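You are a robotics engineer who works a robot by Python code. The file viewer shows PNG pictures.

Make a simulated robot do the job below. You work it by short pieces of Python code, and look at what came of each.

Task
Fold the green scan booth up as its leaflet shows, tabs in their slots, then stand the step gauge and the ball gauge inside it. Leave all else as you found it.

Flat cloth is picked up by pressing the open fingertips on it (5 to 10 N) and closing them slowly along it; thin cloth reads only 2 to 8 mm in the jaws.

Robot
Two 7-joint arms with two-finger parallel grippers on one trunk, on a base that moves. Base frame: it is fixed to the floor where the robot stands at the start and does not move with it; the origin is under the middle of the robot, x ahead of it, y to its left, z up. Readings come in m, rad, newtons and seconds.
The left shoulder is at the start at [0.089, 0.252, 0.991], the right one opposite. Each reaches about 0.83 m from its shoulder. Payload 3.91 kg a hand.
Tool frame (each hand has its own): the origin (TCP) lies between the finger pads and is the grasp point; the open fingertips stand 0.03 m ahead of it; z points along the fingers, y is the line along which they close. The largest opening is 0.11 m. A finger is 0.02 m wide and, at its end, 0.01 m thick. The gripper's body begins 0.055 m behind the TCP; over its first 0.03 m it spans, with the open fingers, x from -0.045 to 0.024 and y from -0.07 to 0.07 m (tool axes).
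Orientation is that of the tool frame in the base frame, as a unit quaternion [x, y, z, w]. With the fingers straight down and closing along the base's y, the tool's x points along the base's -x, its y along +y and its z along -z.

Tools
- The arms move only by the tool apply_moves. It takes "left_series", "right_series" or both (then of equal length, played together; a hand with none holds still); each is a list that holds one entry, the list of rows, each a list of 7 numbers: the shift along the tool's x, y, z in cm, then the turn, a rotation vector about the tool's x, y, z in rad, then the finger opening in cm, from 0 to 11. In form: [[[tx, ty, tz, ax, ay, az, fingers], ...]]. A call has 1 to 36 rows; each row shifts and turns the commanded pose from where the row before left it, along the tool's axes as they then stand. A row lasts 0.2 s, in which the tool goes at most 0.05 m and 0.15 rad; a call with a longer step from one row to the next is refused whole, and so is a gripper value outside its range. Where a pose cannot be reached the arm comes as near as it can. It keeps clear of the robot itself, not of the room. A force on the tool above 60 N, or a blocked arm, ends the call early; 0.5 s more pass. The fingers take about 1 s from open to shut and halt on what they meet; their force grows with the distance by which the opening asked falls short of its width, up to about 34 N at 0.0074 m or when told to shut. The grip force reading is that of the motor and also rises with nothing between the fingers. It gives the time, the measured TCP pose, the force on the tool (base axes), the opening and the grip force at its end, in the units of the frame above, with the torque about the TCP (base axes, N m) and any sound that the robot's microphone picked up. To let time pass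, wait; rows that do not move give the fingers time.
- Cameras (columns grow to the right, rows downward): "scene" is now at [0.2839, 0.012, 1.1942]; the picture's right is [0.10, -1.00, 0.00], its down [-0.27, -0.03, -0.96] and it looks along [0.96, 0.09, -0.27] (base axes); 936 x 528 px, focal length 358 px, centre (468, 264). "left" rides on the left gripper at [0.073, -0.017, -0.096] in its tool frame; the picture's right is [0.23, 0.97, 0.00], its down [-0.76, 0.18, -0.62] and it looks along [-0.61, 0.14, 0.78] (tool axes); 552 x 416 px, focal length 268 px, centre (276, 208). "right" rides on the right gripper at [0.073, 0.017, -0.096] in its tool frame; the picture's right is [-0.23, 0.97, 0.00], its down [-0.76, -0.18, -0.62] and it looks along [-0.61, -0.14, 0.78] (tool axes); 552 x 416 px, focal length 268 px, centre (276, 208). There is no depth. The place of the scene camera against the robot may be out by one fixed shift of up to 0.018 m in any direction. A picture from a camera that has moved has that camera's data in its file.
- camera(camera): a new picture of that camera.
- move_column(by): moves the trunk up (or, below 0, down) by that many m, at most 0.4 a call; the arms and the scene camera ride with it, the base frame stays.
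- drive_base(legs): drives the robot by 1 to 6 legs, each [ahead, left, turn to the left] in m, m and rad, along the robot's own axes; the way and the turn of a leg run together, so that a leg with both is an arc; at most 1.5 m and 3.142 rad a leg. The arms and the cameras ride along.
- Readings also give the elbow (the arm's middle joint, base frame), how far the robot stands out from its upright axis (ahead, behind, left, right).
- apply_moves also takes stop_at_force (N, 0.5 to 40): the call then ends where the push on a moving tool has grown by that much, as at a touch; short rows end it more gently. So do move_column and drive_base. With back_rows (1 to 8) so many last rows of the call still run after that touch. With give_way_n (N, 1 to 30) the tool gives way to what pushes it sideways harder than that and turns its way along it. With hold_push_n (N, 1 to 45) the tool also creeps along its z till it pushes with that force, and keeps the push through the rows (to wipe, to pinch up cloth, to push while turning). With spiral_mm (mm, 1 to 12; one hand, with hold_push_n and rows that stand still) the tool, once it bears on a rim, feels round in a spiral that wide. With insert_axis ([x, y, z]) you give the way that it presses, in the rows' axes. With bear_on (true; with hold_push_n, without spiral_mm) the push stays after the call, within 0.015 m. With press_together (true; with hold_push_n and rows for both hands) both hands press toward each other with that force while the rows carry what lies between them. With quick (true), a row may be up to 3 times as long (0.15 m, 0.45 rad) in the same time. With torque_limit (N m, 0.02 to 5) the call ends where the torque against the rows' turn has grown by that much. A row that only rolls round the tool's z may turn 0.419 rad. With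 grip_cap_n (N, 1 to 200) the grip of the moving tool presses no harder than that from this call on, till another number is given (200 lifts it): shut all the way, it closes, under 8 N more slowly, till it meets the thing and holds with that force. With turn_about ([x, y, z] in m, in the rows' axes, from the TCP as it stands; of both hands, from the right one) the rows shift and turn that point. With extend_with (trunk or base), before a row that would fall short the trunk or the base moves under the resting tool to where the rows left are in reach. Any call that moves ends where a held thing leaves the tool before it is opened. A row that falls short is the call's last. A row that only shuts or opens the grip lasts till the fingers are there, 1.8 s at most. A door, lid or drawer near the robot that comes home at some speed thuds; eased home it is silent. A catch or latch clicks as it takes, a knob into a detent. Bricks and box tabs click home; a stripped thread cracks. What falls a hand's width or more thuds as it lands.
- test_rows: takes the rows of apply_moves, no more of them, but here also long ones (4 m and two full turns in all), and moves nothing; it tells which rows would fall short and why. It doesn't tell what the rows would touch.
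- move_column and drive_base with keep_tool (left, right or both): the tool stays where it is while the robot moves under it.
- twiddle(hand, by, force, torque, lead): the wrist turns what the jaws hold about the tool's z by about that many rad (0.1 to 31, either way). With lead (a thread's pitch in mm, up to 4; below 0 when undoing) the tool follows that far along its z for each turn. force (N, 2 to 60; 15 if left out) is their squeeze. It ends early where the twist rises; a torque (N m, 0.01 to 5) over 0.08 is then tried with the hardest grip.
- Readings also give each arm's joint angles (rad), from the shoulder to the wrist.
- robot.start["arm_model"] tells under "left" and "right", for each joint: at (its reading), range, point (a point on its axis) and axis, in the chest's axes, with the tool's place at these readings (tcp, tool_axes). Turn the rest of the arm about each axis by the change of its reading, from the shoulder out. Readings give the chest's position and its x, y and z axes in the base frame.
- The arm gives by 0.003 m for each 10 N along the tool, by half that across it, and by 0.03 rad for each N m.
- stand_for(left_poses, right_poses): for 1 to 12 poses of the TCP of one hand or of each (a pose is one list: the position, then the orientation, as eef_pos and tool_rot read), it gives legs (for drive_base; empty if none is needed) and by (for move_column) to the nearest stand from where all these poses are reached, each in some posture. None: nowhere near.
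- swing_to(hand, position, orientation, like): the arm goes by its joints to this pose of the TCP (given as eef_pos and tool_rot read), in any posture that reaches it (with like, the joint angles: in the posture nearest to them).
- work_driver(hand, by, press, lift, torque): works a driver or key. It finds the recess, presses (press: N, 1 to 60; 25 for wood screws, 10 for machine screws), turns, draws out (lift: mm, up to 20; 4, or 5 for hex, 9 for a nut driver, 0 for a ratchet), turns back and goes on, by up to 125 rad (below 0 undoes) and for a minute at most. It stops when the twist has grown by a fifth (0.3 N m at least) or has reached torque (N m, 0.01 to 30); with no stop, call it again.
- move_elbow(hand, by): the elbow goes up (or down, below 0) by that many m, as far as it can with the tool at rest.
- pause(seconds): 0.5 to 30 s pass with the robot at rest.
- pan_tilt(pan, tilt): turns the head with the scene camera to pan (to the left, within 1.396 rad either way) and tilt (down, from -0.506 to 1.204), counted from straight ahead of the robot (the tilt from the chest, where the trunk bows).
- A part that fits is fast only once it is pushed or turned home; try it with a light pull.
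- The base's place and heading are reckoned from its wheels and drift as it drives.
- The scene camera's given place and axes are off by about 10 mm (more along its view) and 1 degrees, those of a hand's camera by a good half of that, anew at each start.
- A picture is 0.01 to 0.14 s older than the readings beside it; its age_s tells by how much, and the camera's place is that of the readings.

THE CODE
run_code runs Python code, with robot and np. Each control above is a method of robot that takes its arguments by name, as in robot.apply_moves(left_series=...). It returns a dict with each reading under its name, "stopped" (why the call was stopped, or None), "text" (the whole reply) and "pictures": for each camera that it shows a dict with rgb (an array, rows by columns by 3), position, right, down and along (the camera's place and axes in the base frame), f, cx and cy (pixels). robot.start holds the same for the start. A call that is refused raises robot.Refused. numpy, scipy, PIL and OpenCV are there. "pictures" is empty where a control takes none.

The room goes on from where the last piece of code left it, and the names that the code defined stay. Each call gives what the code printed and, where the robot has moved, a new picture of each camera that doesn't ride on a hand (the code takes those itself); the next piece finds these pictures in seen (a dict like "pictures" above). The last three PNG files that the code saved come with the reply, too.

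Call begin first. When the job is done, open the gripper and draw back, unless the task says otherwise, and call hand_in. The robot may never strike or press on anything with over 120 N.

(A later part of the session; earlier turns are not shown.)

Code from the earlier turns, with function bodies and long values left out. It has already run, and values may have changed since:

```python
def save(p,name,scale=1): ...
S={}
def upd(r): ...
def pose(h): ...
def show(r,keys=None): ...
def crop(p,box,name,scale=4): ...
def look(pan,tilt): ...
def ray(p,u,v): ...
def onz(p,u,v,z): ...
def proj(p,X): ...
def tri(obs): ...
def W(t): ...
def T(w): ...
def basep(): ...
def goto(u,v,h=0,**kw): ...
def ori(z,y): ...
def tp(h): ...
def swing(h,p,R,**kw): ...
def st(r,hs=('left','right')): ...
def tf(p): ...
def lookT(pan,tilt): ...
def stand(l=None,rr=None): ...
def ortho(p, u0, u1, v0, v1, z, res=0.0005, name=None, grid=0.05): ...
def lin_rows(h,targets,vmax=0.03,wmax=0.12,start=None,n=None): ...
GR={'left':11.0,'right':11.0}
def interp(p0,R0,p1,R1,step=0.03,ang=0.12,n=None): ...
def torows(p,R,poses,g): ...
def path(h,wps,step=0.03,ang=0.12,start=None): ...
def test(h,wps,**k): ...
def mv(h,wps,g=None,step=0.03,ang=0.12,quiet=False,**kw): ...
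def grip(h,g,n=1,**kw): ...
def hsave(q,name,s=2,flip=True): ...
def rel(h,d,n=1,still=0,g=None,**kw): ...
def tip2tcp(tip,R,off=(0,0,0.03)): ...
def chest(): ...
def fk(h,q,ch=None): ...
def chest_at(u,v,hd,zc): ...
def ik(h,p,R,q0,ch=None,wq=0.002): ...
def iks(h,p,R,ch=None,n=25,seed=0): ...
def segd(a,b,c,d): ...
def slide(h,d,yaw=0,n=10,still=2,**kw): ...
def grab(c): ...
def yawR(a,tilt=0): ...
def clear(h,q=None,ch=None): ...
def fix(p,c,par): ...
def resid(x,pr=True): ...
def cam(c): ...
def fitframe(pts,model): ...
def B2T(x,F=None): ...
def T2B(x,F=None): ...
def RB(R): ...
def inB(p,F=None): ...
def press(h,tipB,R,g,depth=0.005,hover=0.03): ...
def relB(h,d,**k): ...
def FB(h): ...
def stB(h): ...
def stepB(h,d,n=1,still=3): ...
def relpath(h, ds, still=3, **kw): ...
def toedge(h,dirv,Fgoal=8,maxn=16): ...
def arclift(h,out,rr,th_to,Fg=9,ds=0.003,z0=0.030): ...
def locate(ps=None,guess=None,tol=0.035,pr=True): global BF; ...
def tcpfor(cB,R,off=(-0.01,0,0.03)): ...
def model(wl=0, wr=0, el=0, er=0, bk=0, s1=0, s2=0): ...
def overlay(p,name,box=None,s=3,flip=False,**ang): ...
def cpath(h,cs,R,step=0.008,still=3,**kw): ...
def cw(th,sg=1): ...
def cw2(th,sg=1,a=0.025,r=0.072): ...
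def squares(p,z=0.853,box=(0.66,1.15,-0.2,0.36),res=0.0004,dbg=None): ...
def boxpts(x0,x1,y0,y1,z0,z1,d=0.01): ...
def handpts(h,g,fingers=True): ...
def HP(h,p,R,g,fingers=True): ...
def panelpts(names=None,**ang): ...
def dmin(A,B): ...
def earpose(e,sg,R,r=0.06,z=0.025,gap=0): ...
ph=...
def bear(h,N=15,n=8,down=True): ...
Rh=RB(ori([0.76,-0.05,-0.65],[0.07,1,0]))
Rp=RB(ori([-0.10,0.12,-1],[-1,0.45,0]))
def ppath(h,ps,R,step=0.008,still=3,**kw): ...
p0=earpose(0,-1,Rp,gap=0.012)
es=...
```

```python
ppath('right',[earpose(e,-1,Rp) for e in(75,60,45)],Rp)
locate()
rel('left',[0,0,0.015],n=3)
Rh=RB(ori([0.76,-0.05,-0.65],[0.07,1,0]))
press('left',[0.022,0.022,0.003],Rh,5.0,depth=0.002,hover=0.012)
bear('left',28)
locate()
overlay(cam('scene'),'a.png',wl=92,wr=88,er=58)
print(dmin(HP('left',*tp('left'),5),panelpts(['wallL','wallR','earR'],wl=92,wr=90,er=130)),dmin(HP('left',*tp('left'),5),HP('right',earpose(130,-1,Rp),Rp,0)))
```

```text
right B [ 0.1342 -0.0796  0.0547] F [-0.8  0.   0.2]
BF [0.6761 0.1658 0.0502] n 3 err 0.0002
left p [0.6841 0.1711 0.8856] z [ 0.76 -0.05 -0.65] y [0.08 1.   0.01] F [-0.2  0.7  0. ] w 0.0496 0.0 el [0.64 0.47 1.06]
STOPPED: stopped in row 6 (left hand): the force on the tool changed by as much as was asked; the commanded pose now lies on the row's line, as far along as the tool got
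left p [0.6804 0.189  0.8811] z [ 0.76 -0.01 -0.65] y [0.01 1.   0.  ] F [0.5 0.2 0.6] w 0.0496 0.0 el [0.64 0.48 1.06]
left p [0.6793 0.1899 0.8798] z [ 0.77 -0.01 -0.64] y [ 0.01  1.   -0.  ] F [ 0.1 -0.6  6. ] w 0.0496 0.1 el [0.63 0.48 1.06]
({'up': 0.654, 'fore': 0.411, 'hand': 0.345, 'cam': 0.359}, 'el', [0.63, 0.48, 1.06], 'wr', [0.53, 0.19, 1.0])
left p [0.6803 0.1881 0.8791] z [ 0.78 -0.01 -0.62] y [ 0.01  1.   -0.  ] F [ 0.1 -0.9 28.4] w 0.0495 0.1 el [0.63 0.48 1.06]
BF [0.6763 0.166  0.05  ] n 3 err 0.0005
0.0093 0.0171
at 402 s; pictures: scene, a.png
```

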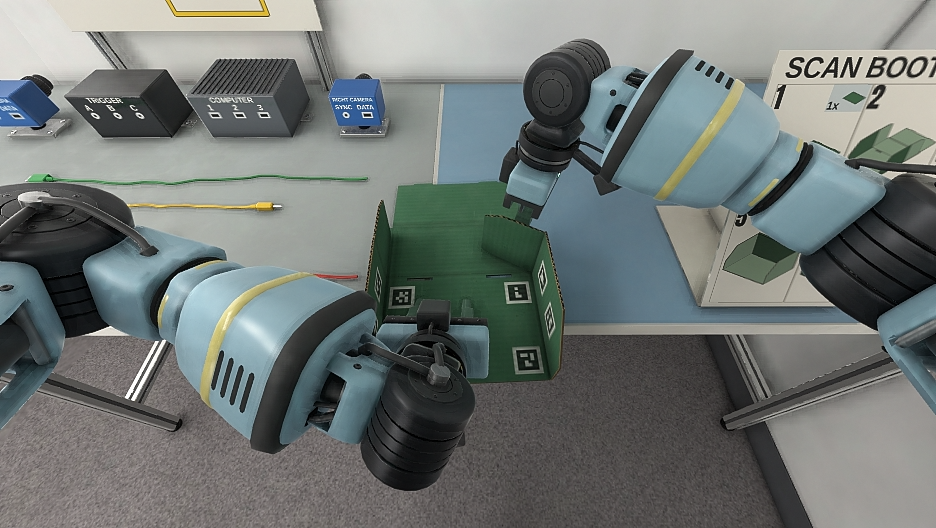

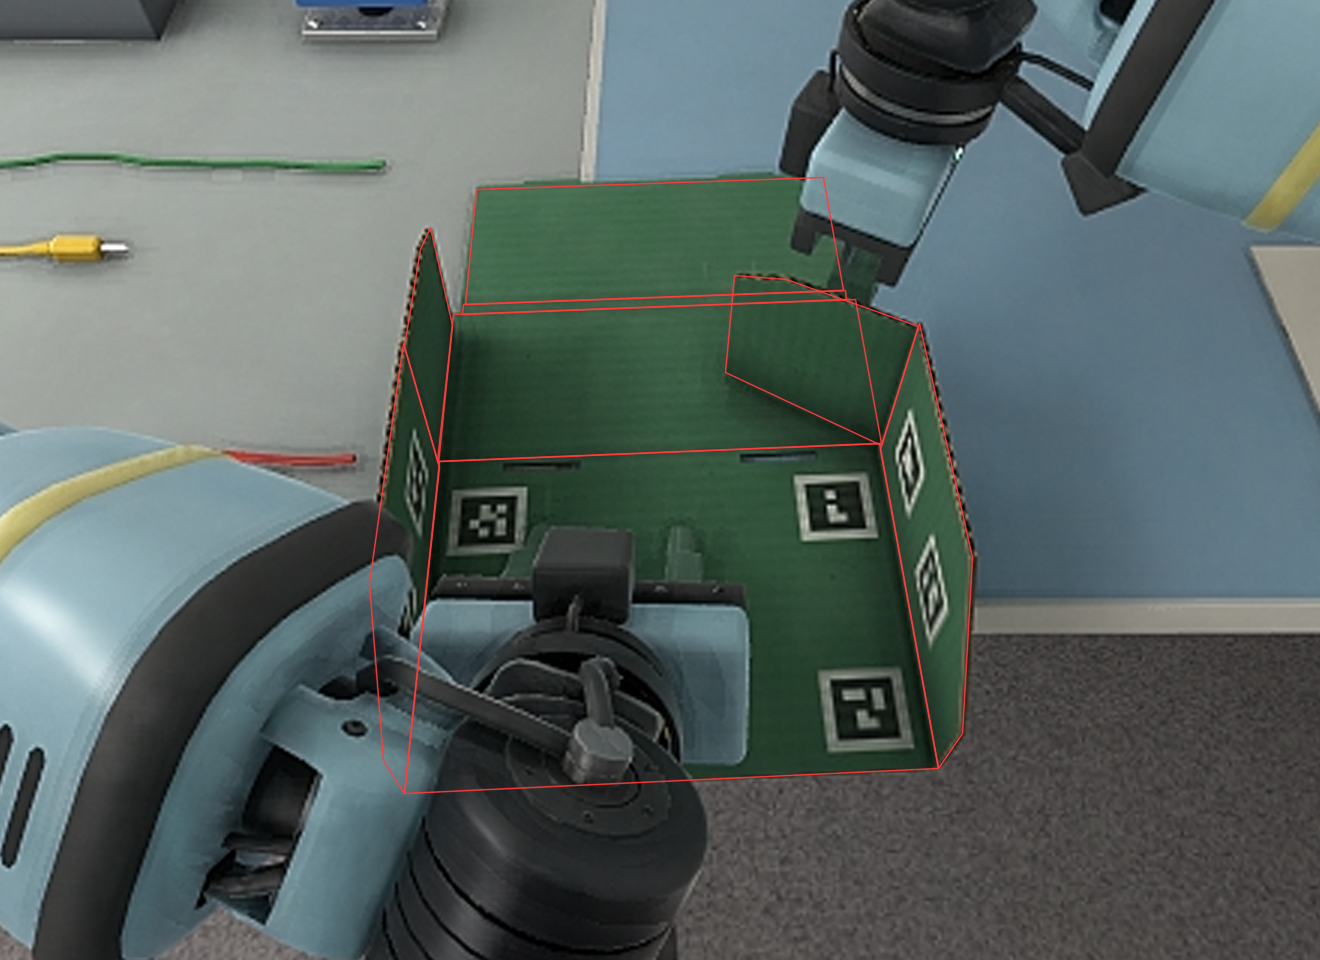

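```python
for es in([55,70,80,90,100],[110,118],[124,130]):
    r=ppath('right',[earpose(e,-1,Rp) for e in es],Rp,still=2)
    if r['stopped'] or np.linalg.norm(FB('right'))>7: break
pA=cam('scene')
ppath('right',[earpose(e,-1,Rp) for e in(115,100,85,72)],Rp)
locate()
overlay(pA,'a.png',wl=92,wr=90,er=130)
overlay(cam('scene'),'b.png',wl=92,wr=88,er=90)
```

```text
right B [ 0.0879 -0.0499  0.0545] F [ 1.5 -0.6  0.2]
right B [ 0.0701 -0.0496  0.0553] F [ 1.1 -0.2  0.2]
right B [ 0.0577 -0.055   0.0537] F [0.4 0.6 0.7]
right B [ 0.1137 -0.0588  0.0559] F [-0.1  0.8 -0.2]
BF [0.6759 0.1662 0.0478] n 3 err 0.0005
at 410 s; pictures: scene, a.png, b.png
```

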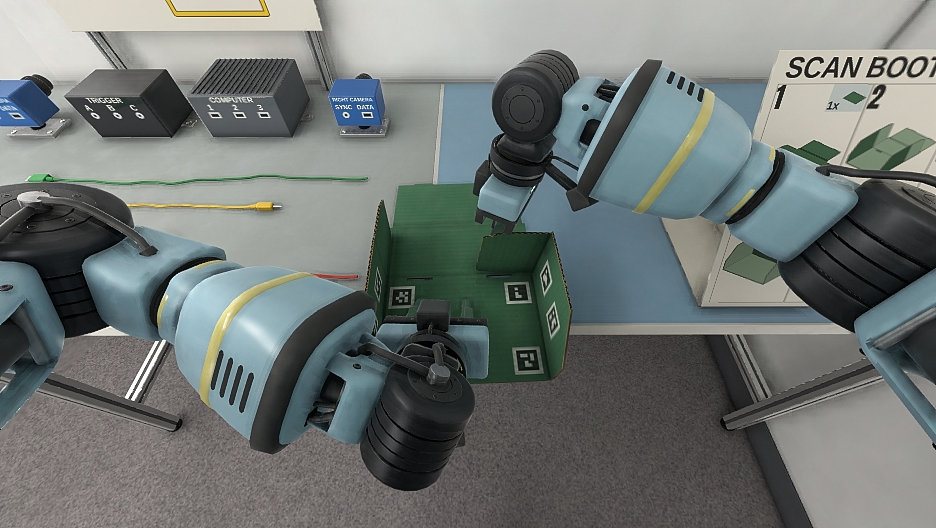

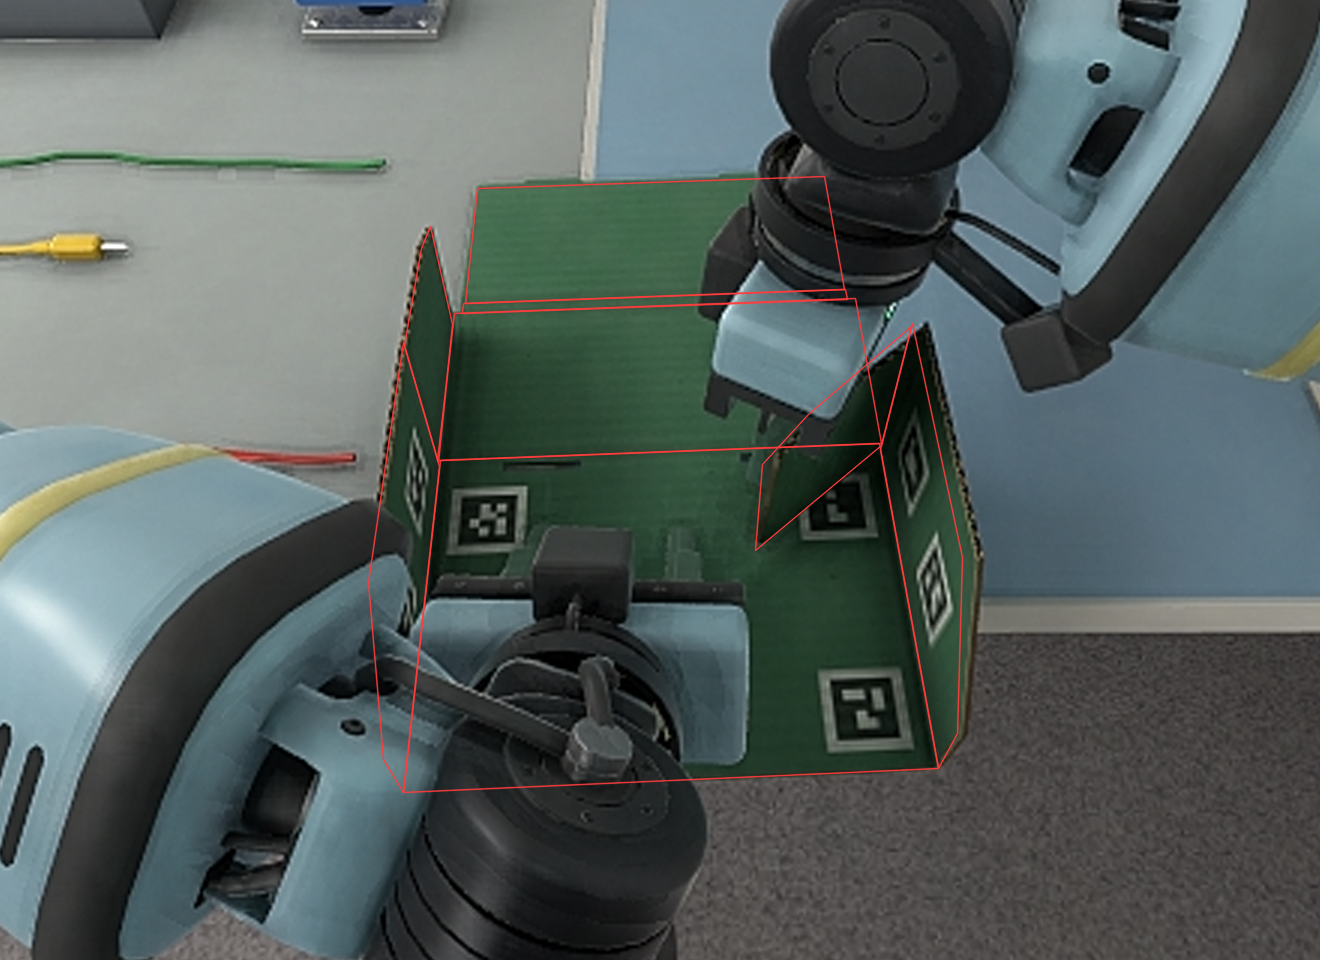

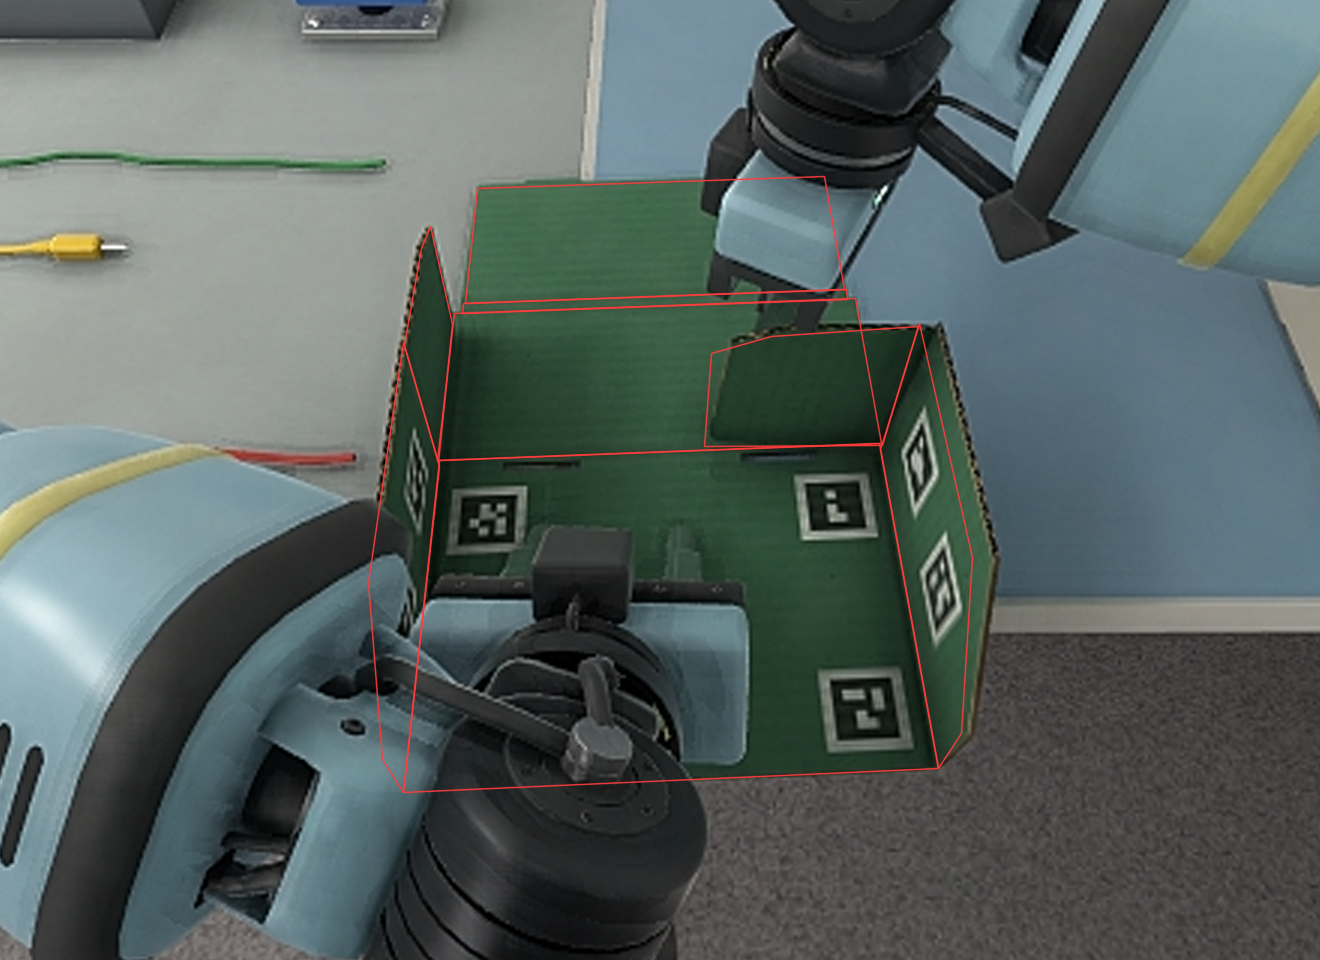

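```python
mv('right',[tp('right')[0]+[0.005,0,0.09]],quiet=True)
RR=RB(ori([0.25,0.55,-0.8],[-0.91,0.41,0]))
mv('right',[(tcpfor([0.04,-0.15,0.13],RR),RR),tcpfor(cw2(65,-1,a=0.04),RR)]); print(clear('right'))
for ths in([75,85],[90,94],[97]):
    cpath('right',[cw2(t,-1,a=0.04) for t in ths],RR,step=0.005)
    if np.linalg.norm(FB('right'))>3.5: break
pA=cam('scene')
cpath('right',[cw2(t,-1,a=0.04) for t in(90,80,65)],RR,step=0.004)
locate()
overlay(pA,'a.png',wl=92,wr=94,er=90)
overlay(cam('scene'),'b.png',wl=92,wr=88,er=90)
```

```text
right p [0.7144 0.003  0.9365] z [ 0.22  0.56 -0.8 ] y [-0.93  0.37 -0.  ] F [ 0.2 -0.   0.3] w 0.0 23.9 el [ 0.5  -0.35  1.04]
({'up': 0.273, 'fore': 0.158, 'hand': 0.14, 'cam': 0.116}, 'el', [0.5, -0.35, 1.04], 'wr', [0.67, -0.1, 1.09])
right c [ 0.0397 -0.1173  0.0734] F [ 0.7 -0.  -0.7]
right c [ 0.0401 -0.1088  0.0759] F [-0.8 -6.9  0.9]
right c [ 0.0395 -0.138   0.066 ] F [-0.4 -0.3  0.1]
BF [0.6758 0.1664 0.0474] n 3 err 0.0005
at 420 s; pictures: scene, a.png, b.png
```

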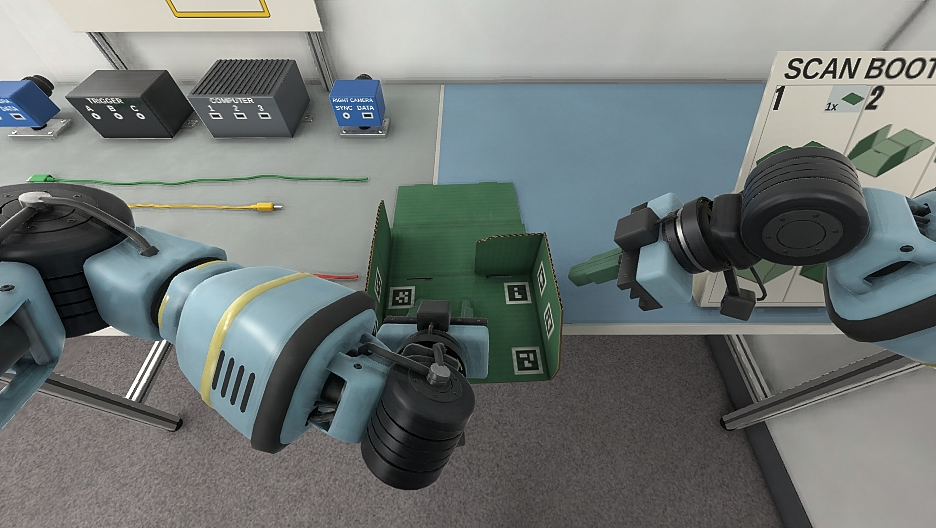

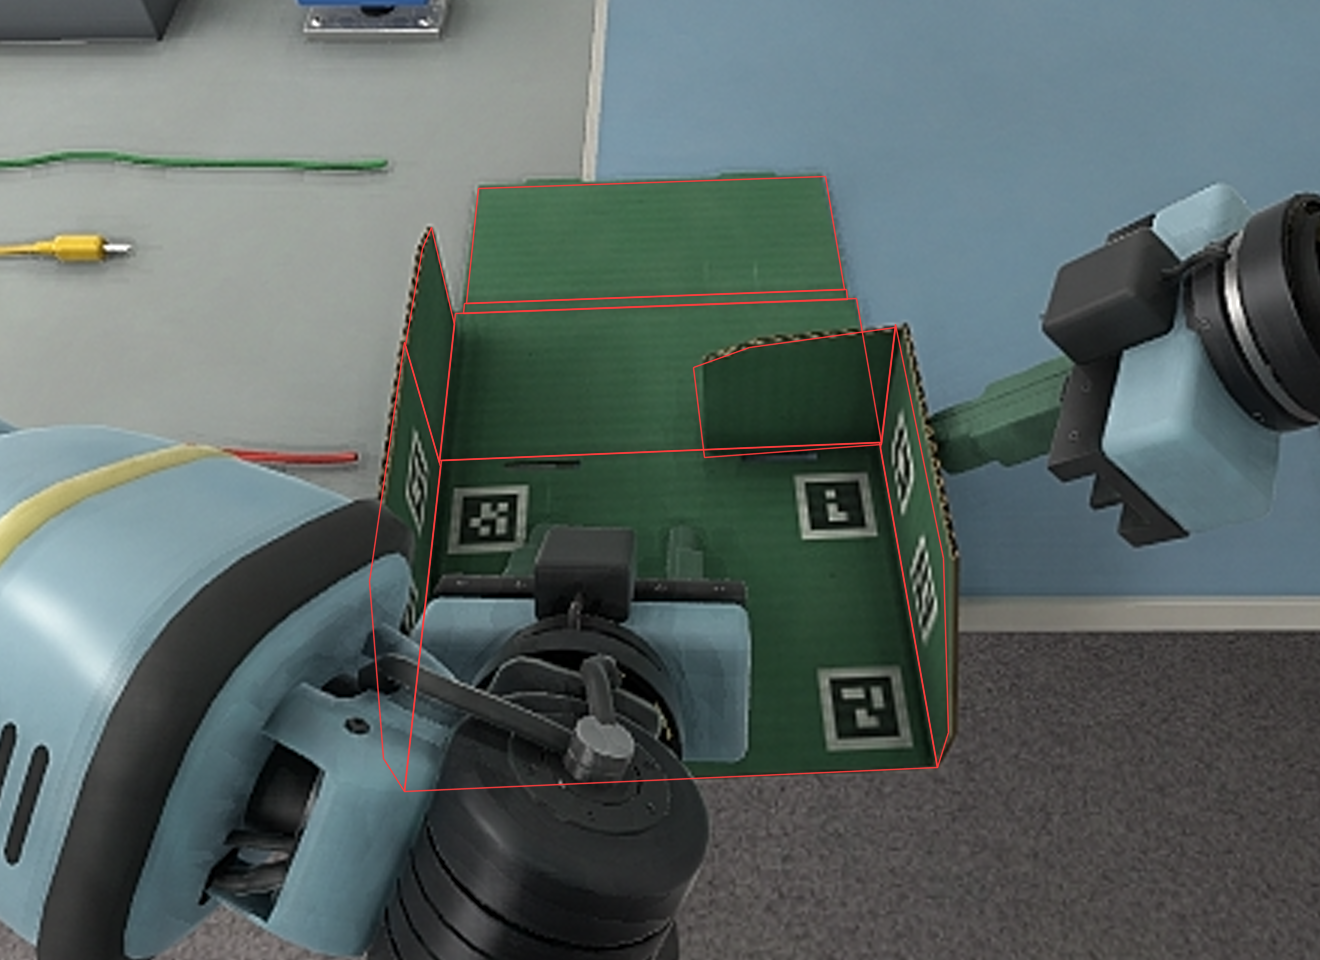

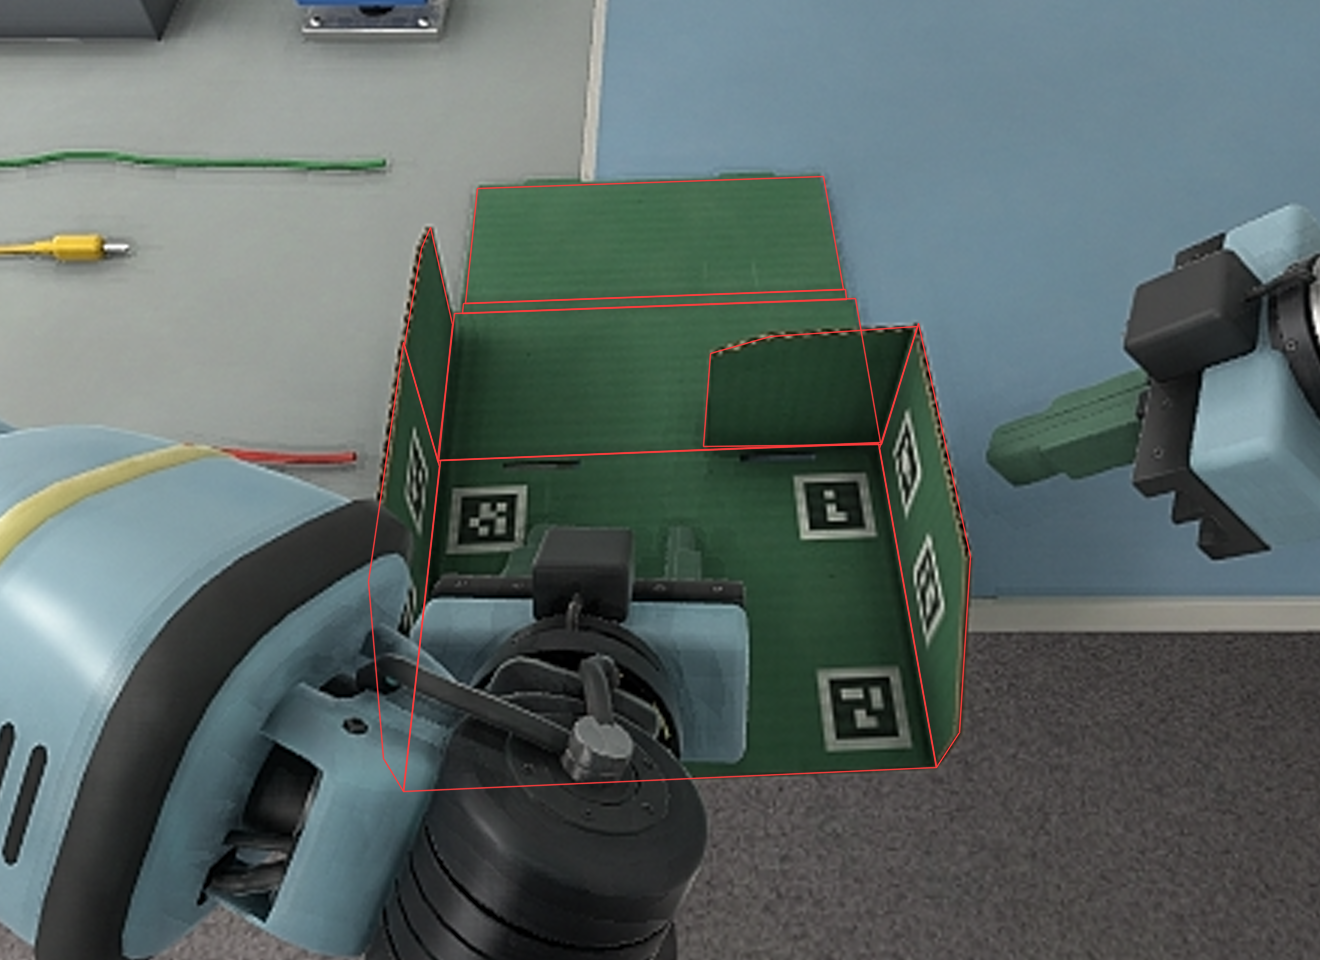

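```python
rel('left',[0,0,0.02],n=3)
mv('left',[B2T([-0.02,0.015,0.06]),B2T([-0.02,0.015,0.17]),([0.72,0.38,1.03],RB(ori([0.1,-0.1,-1],[0.7,0.7,0])))],g=5,quiet=True); grip('left',0)
locate()
Rh=RB(ori([0.76,0.05,-0.65],[-0.07,1,0]))
ph=B2T([0.022,-0.02,0.003])-Rh.apply([0.01,0,0.03])
q,err=ik('right',ph,Rh,np.array(S['right_joint angles'])); print(np.round(q,2),round(err,4),clear('right',q))
test('right',[B2T([0.0,-0.16,0.17]),(B2T([-0.02,-0.018,0.17]),Rh),ph])
```

```text
left p [0.6781 0.1894 0.8861] z [ 0.76 -0.01 -0.65] y [0.01 1.   0.  ] F [0.6 0.6 0.3] w 0.0497 0.1 el [0.64 0.48 1.06]
left p [0.7228 0.3805 1.0309] z [ 0.1  -0.1  -0.99] y [ 0.67  0.74 -0.01] F [-0.  -0.4 -1.7] w 0.0 26.6 el [0.54 0.66 1.2 ]
BF [0.6757 0.1665 0.0477] n 4 err 0.0004
[ 1.03  0.27 -1.21  2.21 -0.14 -1.78  1.11] 0.0 ({'up': 0.191, 'fore': 0.191, 'hand': 0.302, 'cam': 0.336}, 'el', [0.51, -0.15, 0.88], 'wr', [0.54, 0.13, 1.0])
every row is in reach
at 426 s; pictures: scene
```

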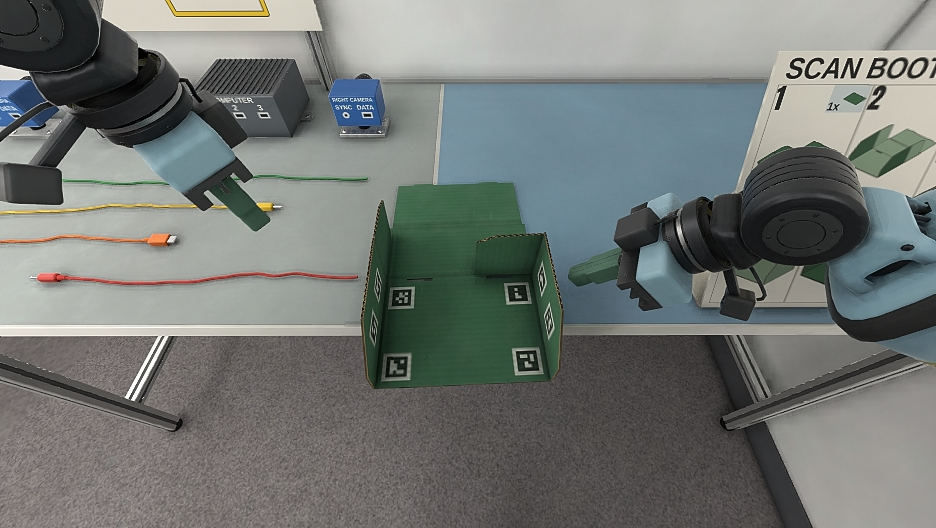

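```python
mv('right',[B2T([0.0,-0.16,0.17]),(B2T([-0.02,-0.018,0.17]),Rh)],g=5); print(clear('right'))
press('right',[0.024,-0.02,0.003],Rh,5.0,depth=0.002)
bear('right',28)
locate()
Rp=RB(ori([-0.10,-0.12,-1],[1,0.45,0]))
p0=earpose(0,1,Rp,gap=0.012)
print(dmin(HP('right',*tp('right'),5),panelpts(['wallL','wallR','earR','earL'],wl=92,wr=90,er=90,el=130)),dmin(HP('right',*tp('right'),5),HP('left',earpose(130,1,Rp),Rp,0)))
test('left',[(p0+[-0.02,0,0.08],Rp),p0,earpose(60,1,Rp),earpose(130,1,Rp)])
mv('left',[(p0+[-0.03,0.01,0.10],Rp),p0+[0,0,0.06]],g=0)
overlay(cam('scene'),'a.png',wl=90,wr=89,er=90)
```

```text
right p [0.6575 0.1497 1.0198] z [ 0.76  0.08 -0.65] y [-0.11  0.99 -0.  ] F [ 0.6 -0.8  0.5] w 0.0496 0.1 el [ 0.65 -0.14  1.09]
({'up': 0.174, 'fore': 0.174, 'hand': 0.328, 'cam': 0.385}, 'el', [0.65, -0.14, 1.1], 'wr', [0.51, 0.13, 1.14])
STOPPED: stopped in row 7 (right hand): the force on the tool changed by as much as was asked; the commanded pose now lies on the row's line, as far along as the tool got
right p [0.6835 0.1461 0.8804] z [ 0.75  0.09 -0.65] y [-0.12  0.99 -0.  ] F [0.3 0.8 0.9] w 0.0496 0.1 el [ 0.64 -0.16  1.06]
right p [0.6837 0.1462 0.8802] z [ 0.76  0.09 -0.65] y [-0.12  0.99 -0.  ] F [-0.1  1.2  3.4] w 0.0496 0.1 el [ 0.64 -0.16  1.06]
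({'up': 0.164, 'fore': 0.164, 'hand': 0.304, 'cam': 0.336}, 'el', [0.64, -0.16, 1.06], 'wr', [0.54, 0.13, 1.0])
right p [0.6836 0.1479 0.8785] z [ 0.77  0.09 -0.63] y [-0.12  0.99  0.  ] F [ 1.5  1.6 27.7] w 0.0495 0.1 el [ 0.64 -0.16  1.05]
BF [0.6757 0.1666 0.0466] n 3 err 0.0003
0.013 0.0175
every row is in reach
left p [0.8131 0.3129 0.9653] z [-0.09 -0.12 -0.99] y [ 0.89  0.44 -0.14] F [-0.2  0.2 -1. ] w 0.0 26.8 el [0.62 0.56 1.17]
at 438 s; pictures: scene, a.png
```

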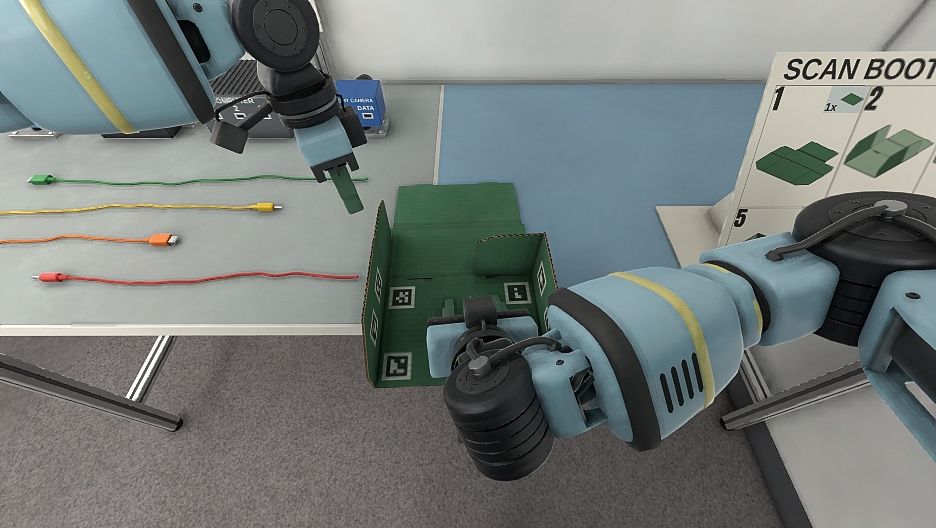

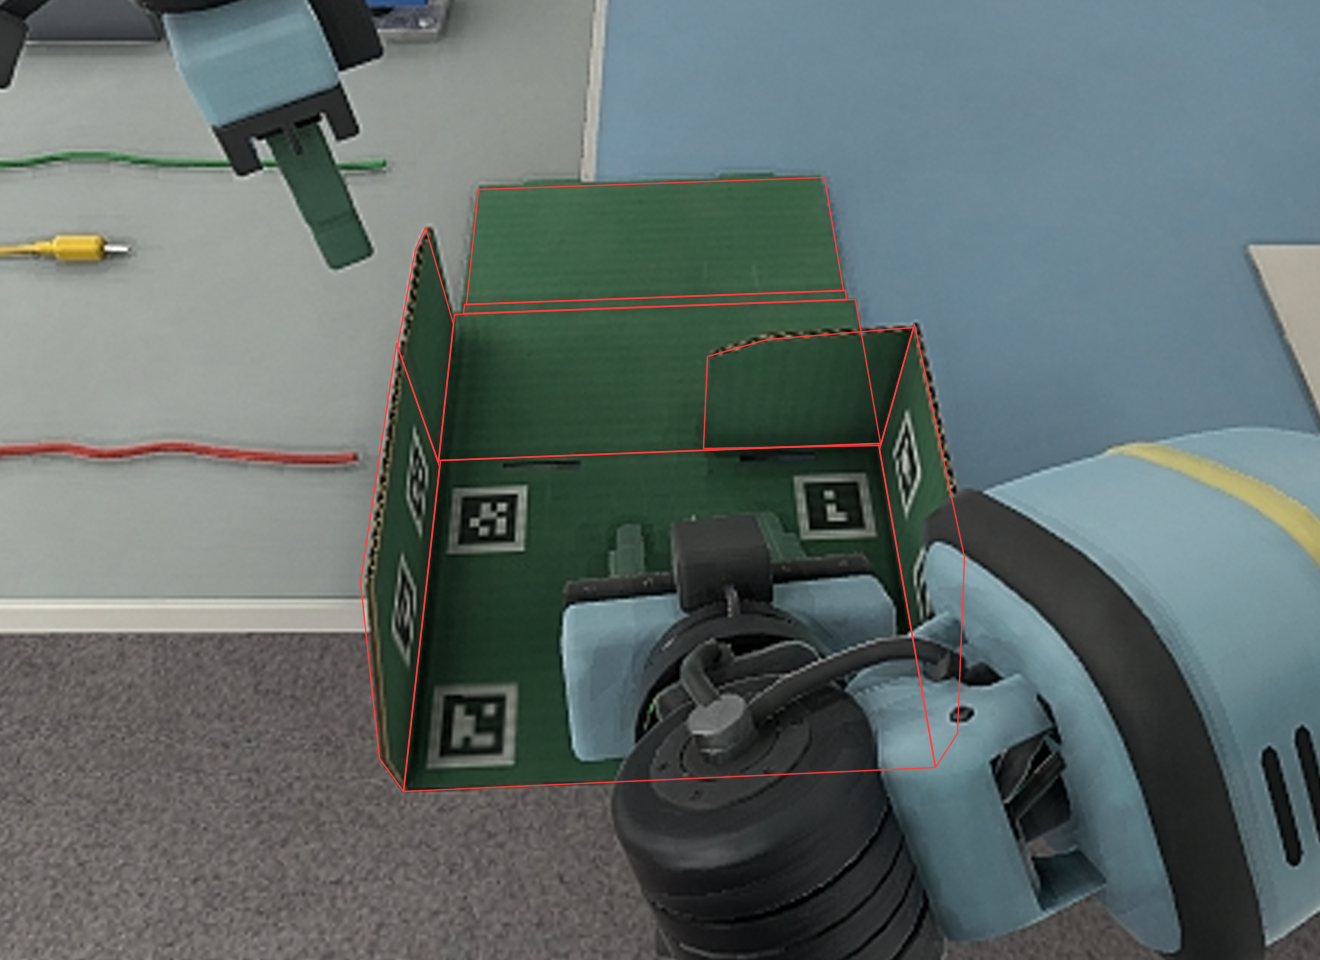

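```python
mv('left',[p0],step=0.015)
for es in([0,10,20,30],[40,50,60],[70,80,90]):
    r=ppath('left',[earpose(e,1,Rp) for e in es],Rp,still=2)
    if r['stopped'] or np.linalg.norm(FB('left'))>7: break
else:
    locate()
    for es in([100,110,118],[124,130]):
        r=ppath('left',[earpose(e,1,Rp) for e in es],Rp,still=2)
        if r['stopped'] or np.linalg.norm(FB('left'))>7: break
pA=cam('scene')
if es[-1]==130: ppath('left',[earpose(e,1,Rp,r=0.062) for e in(115,100,85,72)],Rp)
locate()
overlay(pA,'a.png',wl=90,wr=90,er=90,el=130)
overlay(cam('scene'),'b.png',wl=90,wr=89,er=90,el=90)
```

```text
left p [0.8132 0.3102 0.9039] z [-0.09 -0.12 -0.99] y [ 0.89  0.44 -0.14] F [-0.1 -1.  -0.9] w 0.0 26.5 el [0.62 0.55 1.14]
left B [0.1422 0.0964 0.0552] F [0.6 3.7 1.3]
left B [0.1308 0.0688 0.0611] F [ 8.9 12.1 12.4]
BF [0.671  0.1592 0.0051] n 3 err 0.0009
at 443 s; pictures: scene, a.png, b.png
```

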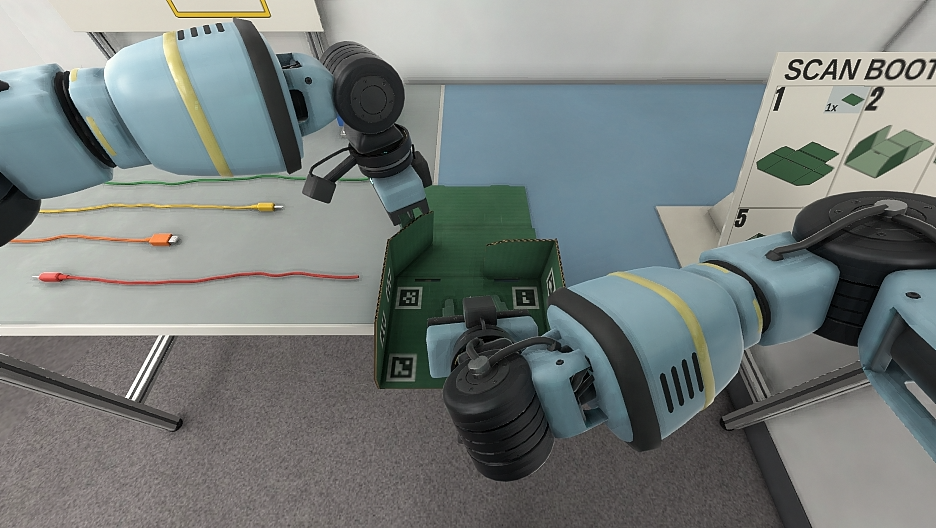

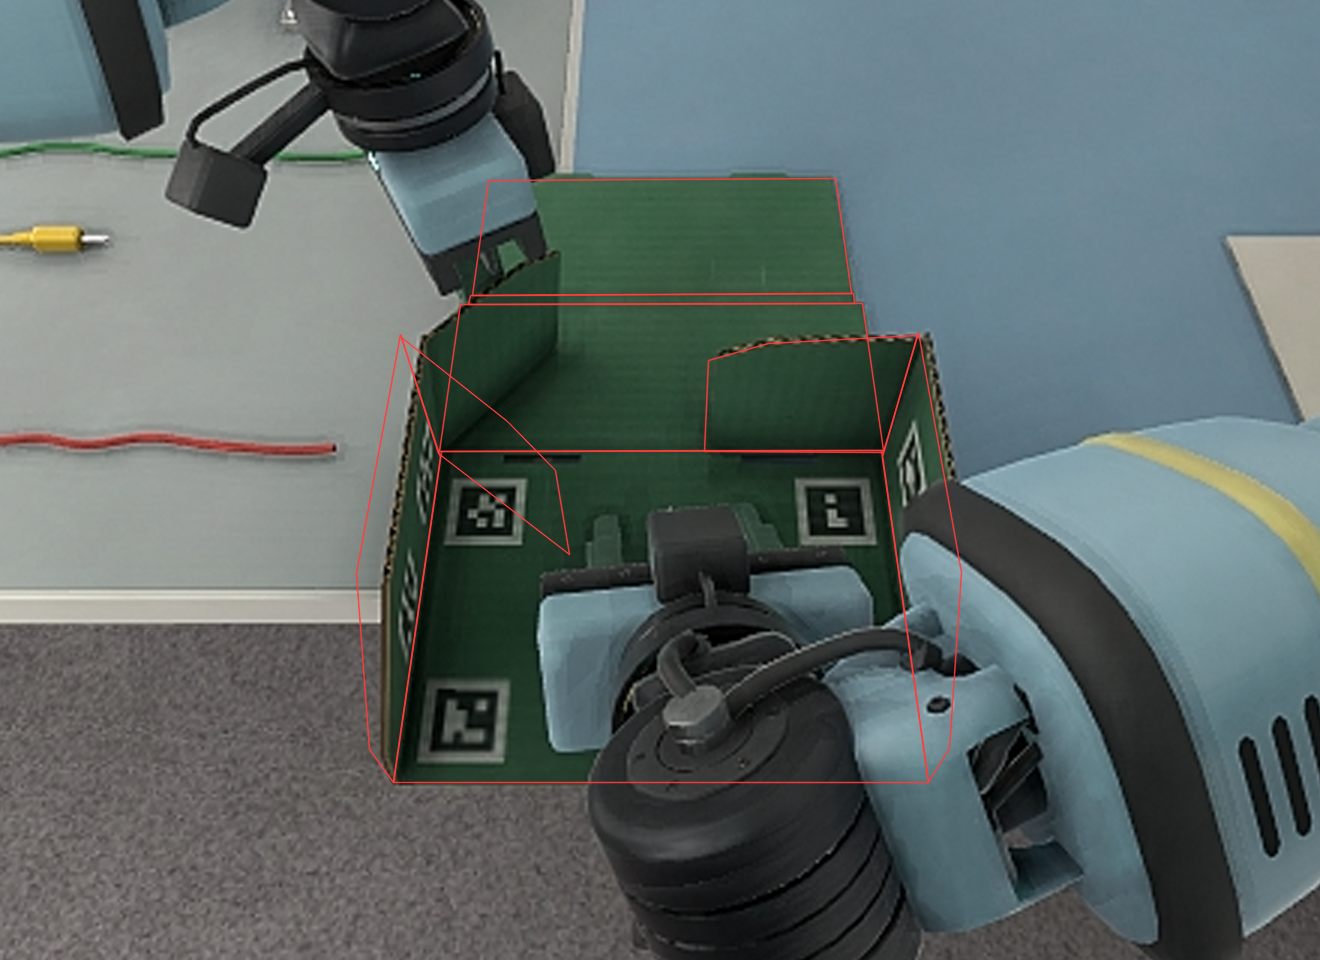

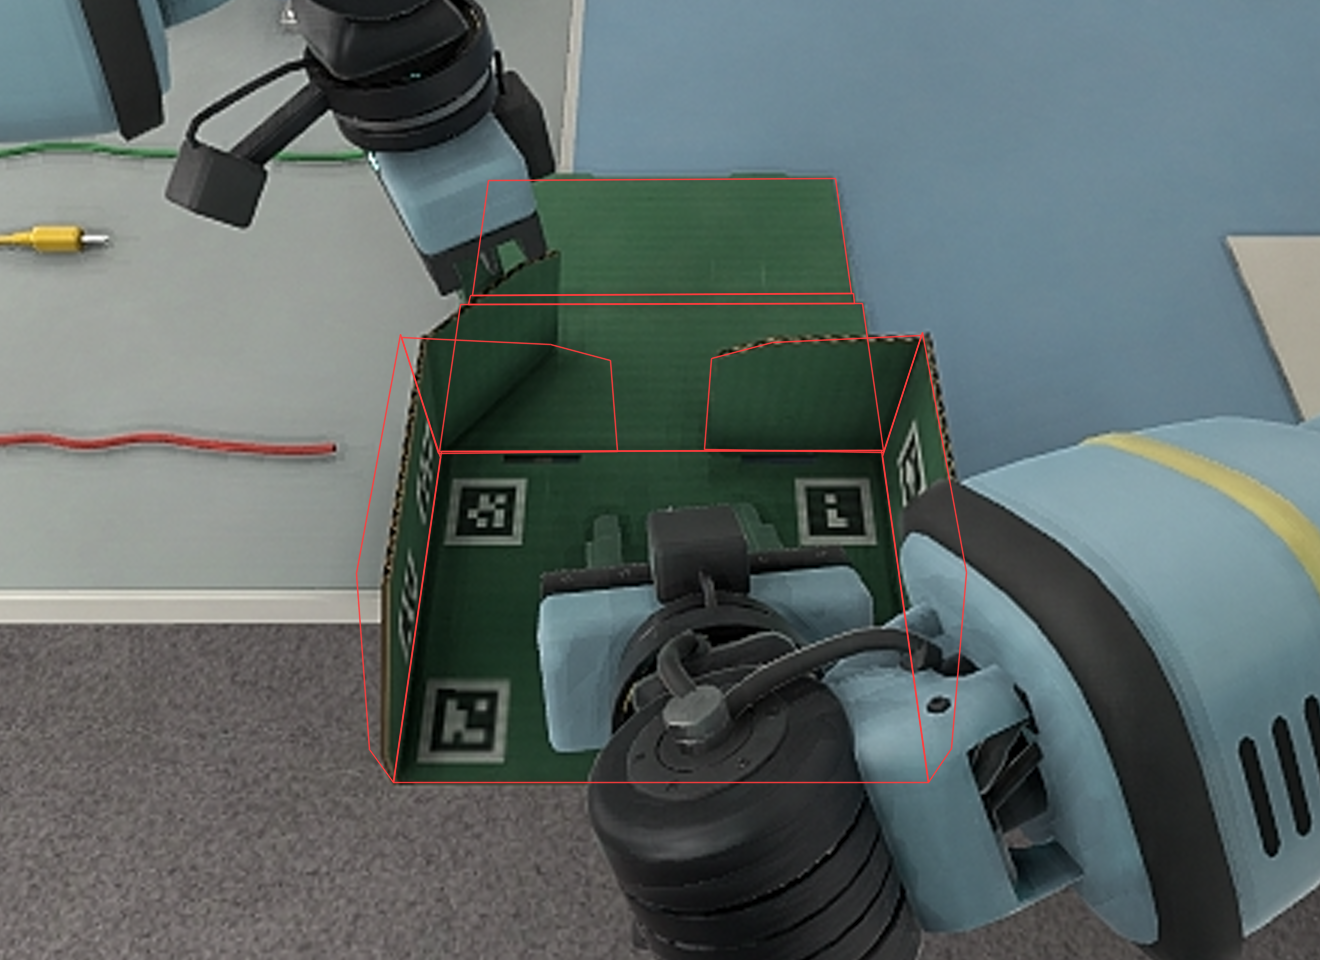

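```python
stepB('left',[0.008,0.012,0.001],n=4)
ppath('left',[earpose(18,1,Rp,z=0.026,gap=0.006)],Rp,step=0.004)
ppath('left',[earpose(18,1,Rp,z=0.02,gap=0.008)],Rp,step=0.004)
stB('right'); locate()
overlay(cam('scene'),'b.png',wl=92,wr=88,er=90,el=22); hsave(cam('right'),'a.png')
```

```text
left B [0.137  0.0886 0.0556] F [ 1.7 -0.5  0. ]
left B [0.1463 0.1134 0.0561] F [-0.7 -0.2 -0.6]
left B [0.1474 0.1163 0.0498] F [-0.3 -0.3  0. ]
right B [ 0.0128 -0.0112  0.0286] F [-1.1  0.5 27.7]
BF [0.6706 0.159  0.0023] n 3 err 0.0003
at 448 s; pictures: scene, b.png, a.png
```

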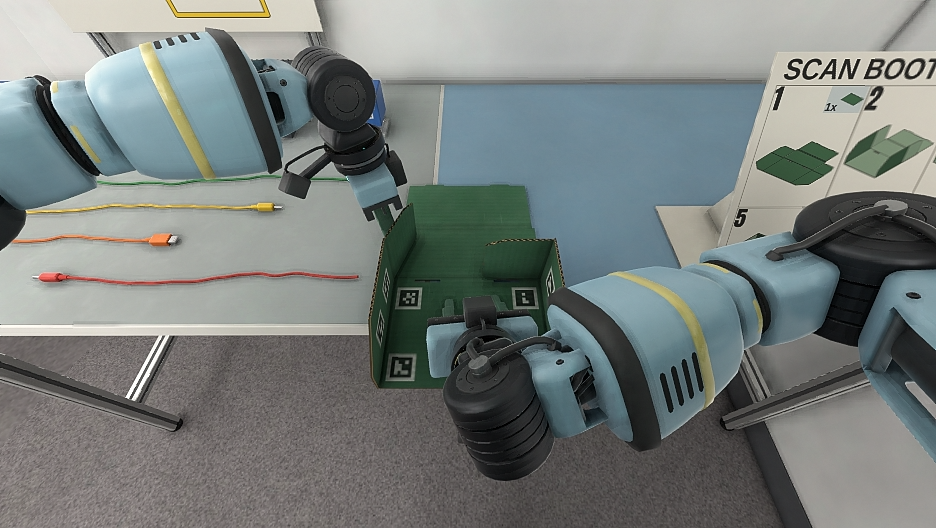

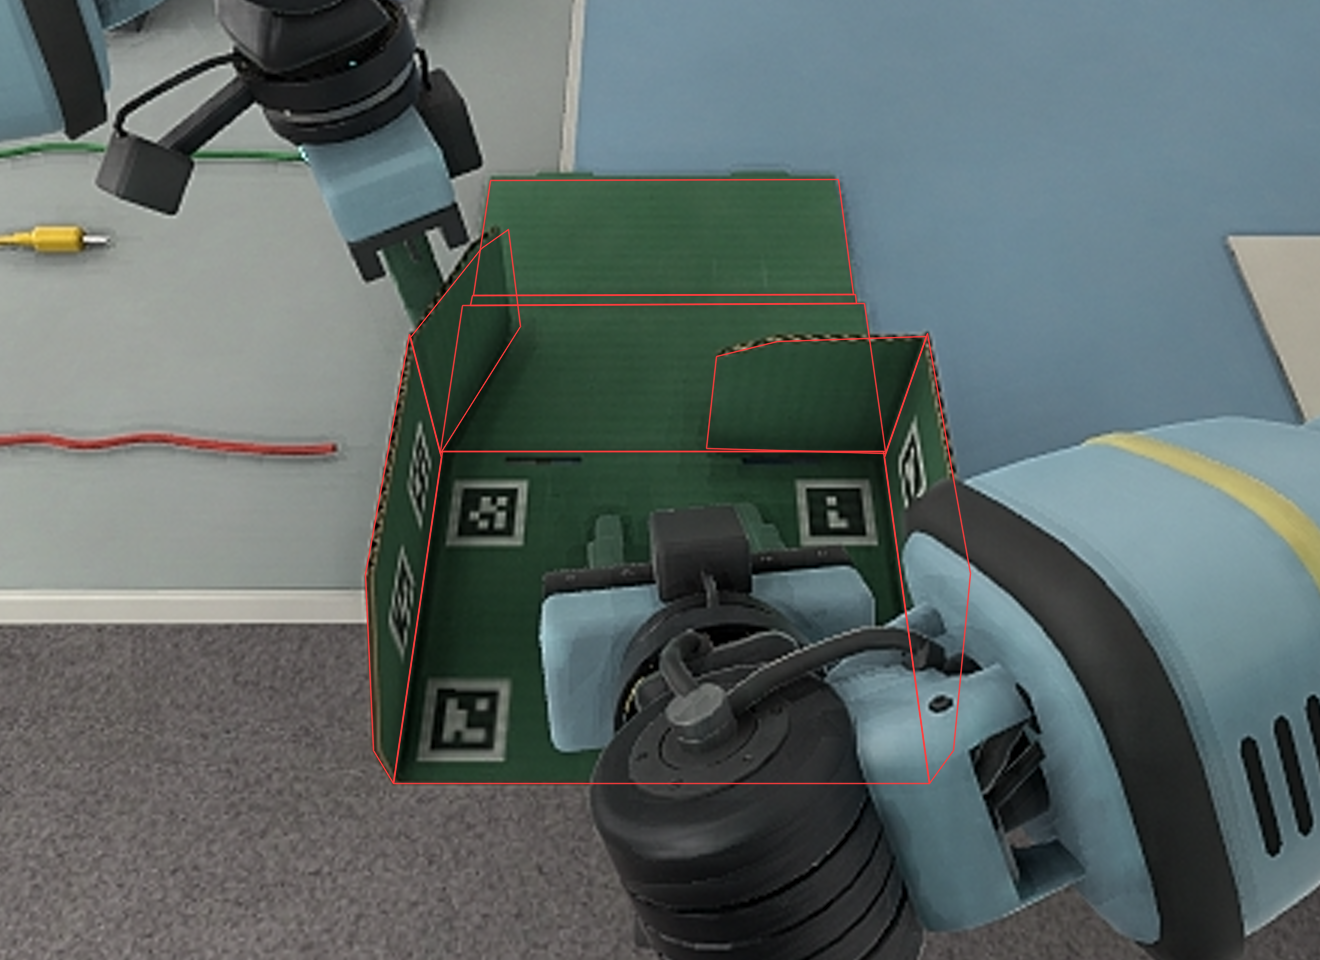

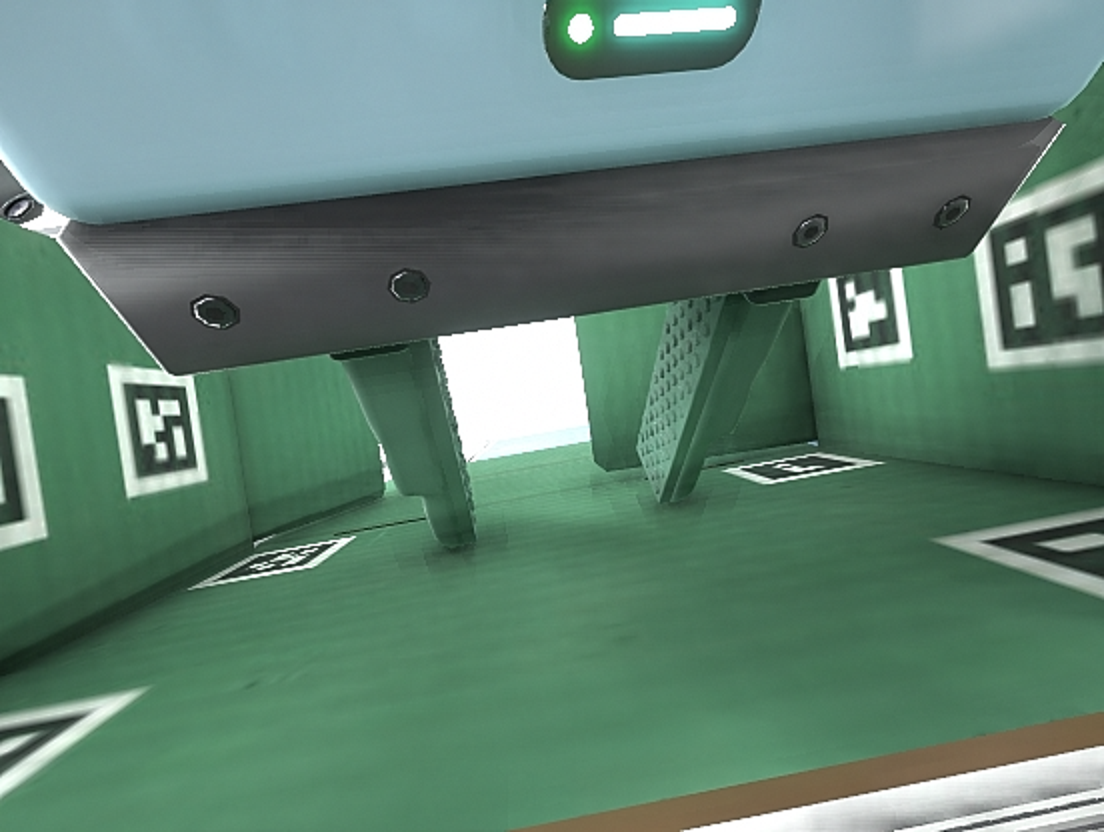

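```python
ze=lambda e: np.interp(e,[20,70,90,130],[0.020,0.030,0.032,0.032])
ok=True
for es in([20,28],[36],[44],[52],[60],[70],[80],[90]):
    r=ppath('left',[earpose(e,1,Rp,z=ze(e),r=0.062) for e in es],Rp,still=2,step=0.005)
    if r['stopped'] or np.linalg.norm(FB('left'))>6: ok=False; break
locate()
overlay(cam('scene'),'b.png',wl=92,wr=88,er=90,el=es[-1])
```

```text
left B [0.1461 0.0959 0.0495] F [0.4 0.  0. ]
left B [0.1407 0.0857 0.0531] F [-0.4  0.4 -0.8]
left B [0.1377 0.079  0.0547] F [-0.3  1.2 -0.1]
left B [0.1336 0.0717 0.0568] F [ 1.4  1.3 -0.3]
left B [0.1261 0.0631 0.0568] F [1.4 0.5 0.3]
left B [0.1153 0.0563 0.059 ] F [ 0.9  1.4 -0.8]
left B [0.1097 0.0538 0.0611] F [ 1.3 -0.4 -1.6]
left B [0.0985 0.049  0.062 ] F [1.3 0.1 0.1]
BF [0.6705 0.1589 0.0017] n 3 err 0.0002
at 457 s; pictures: scene, b.png
```

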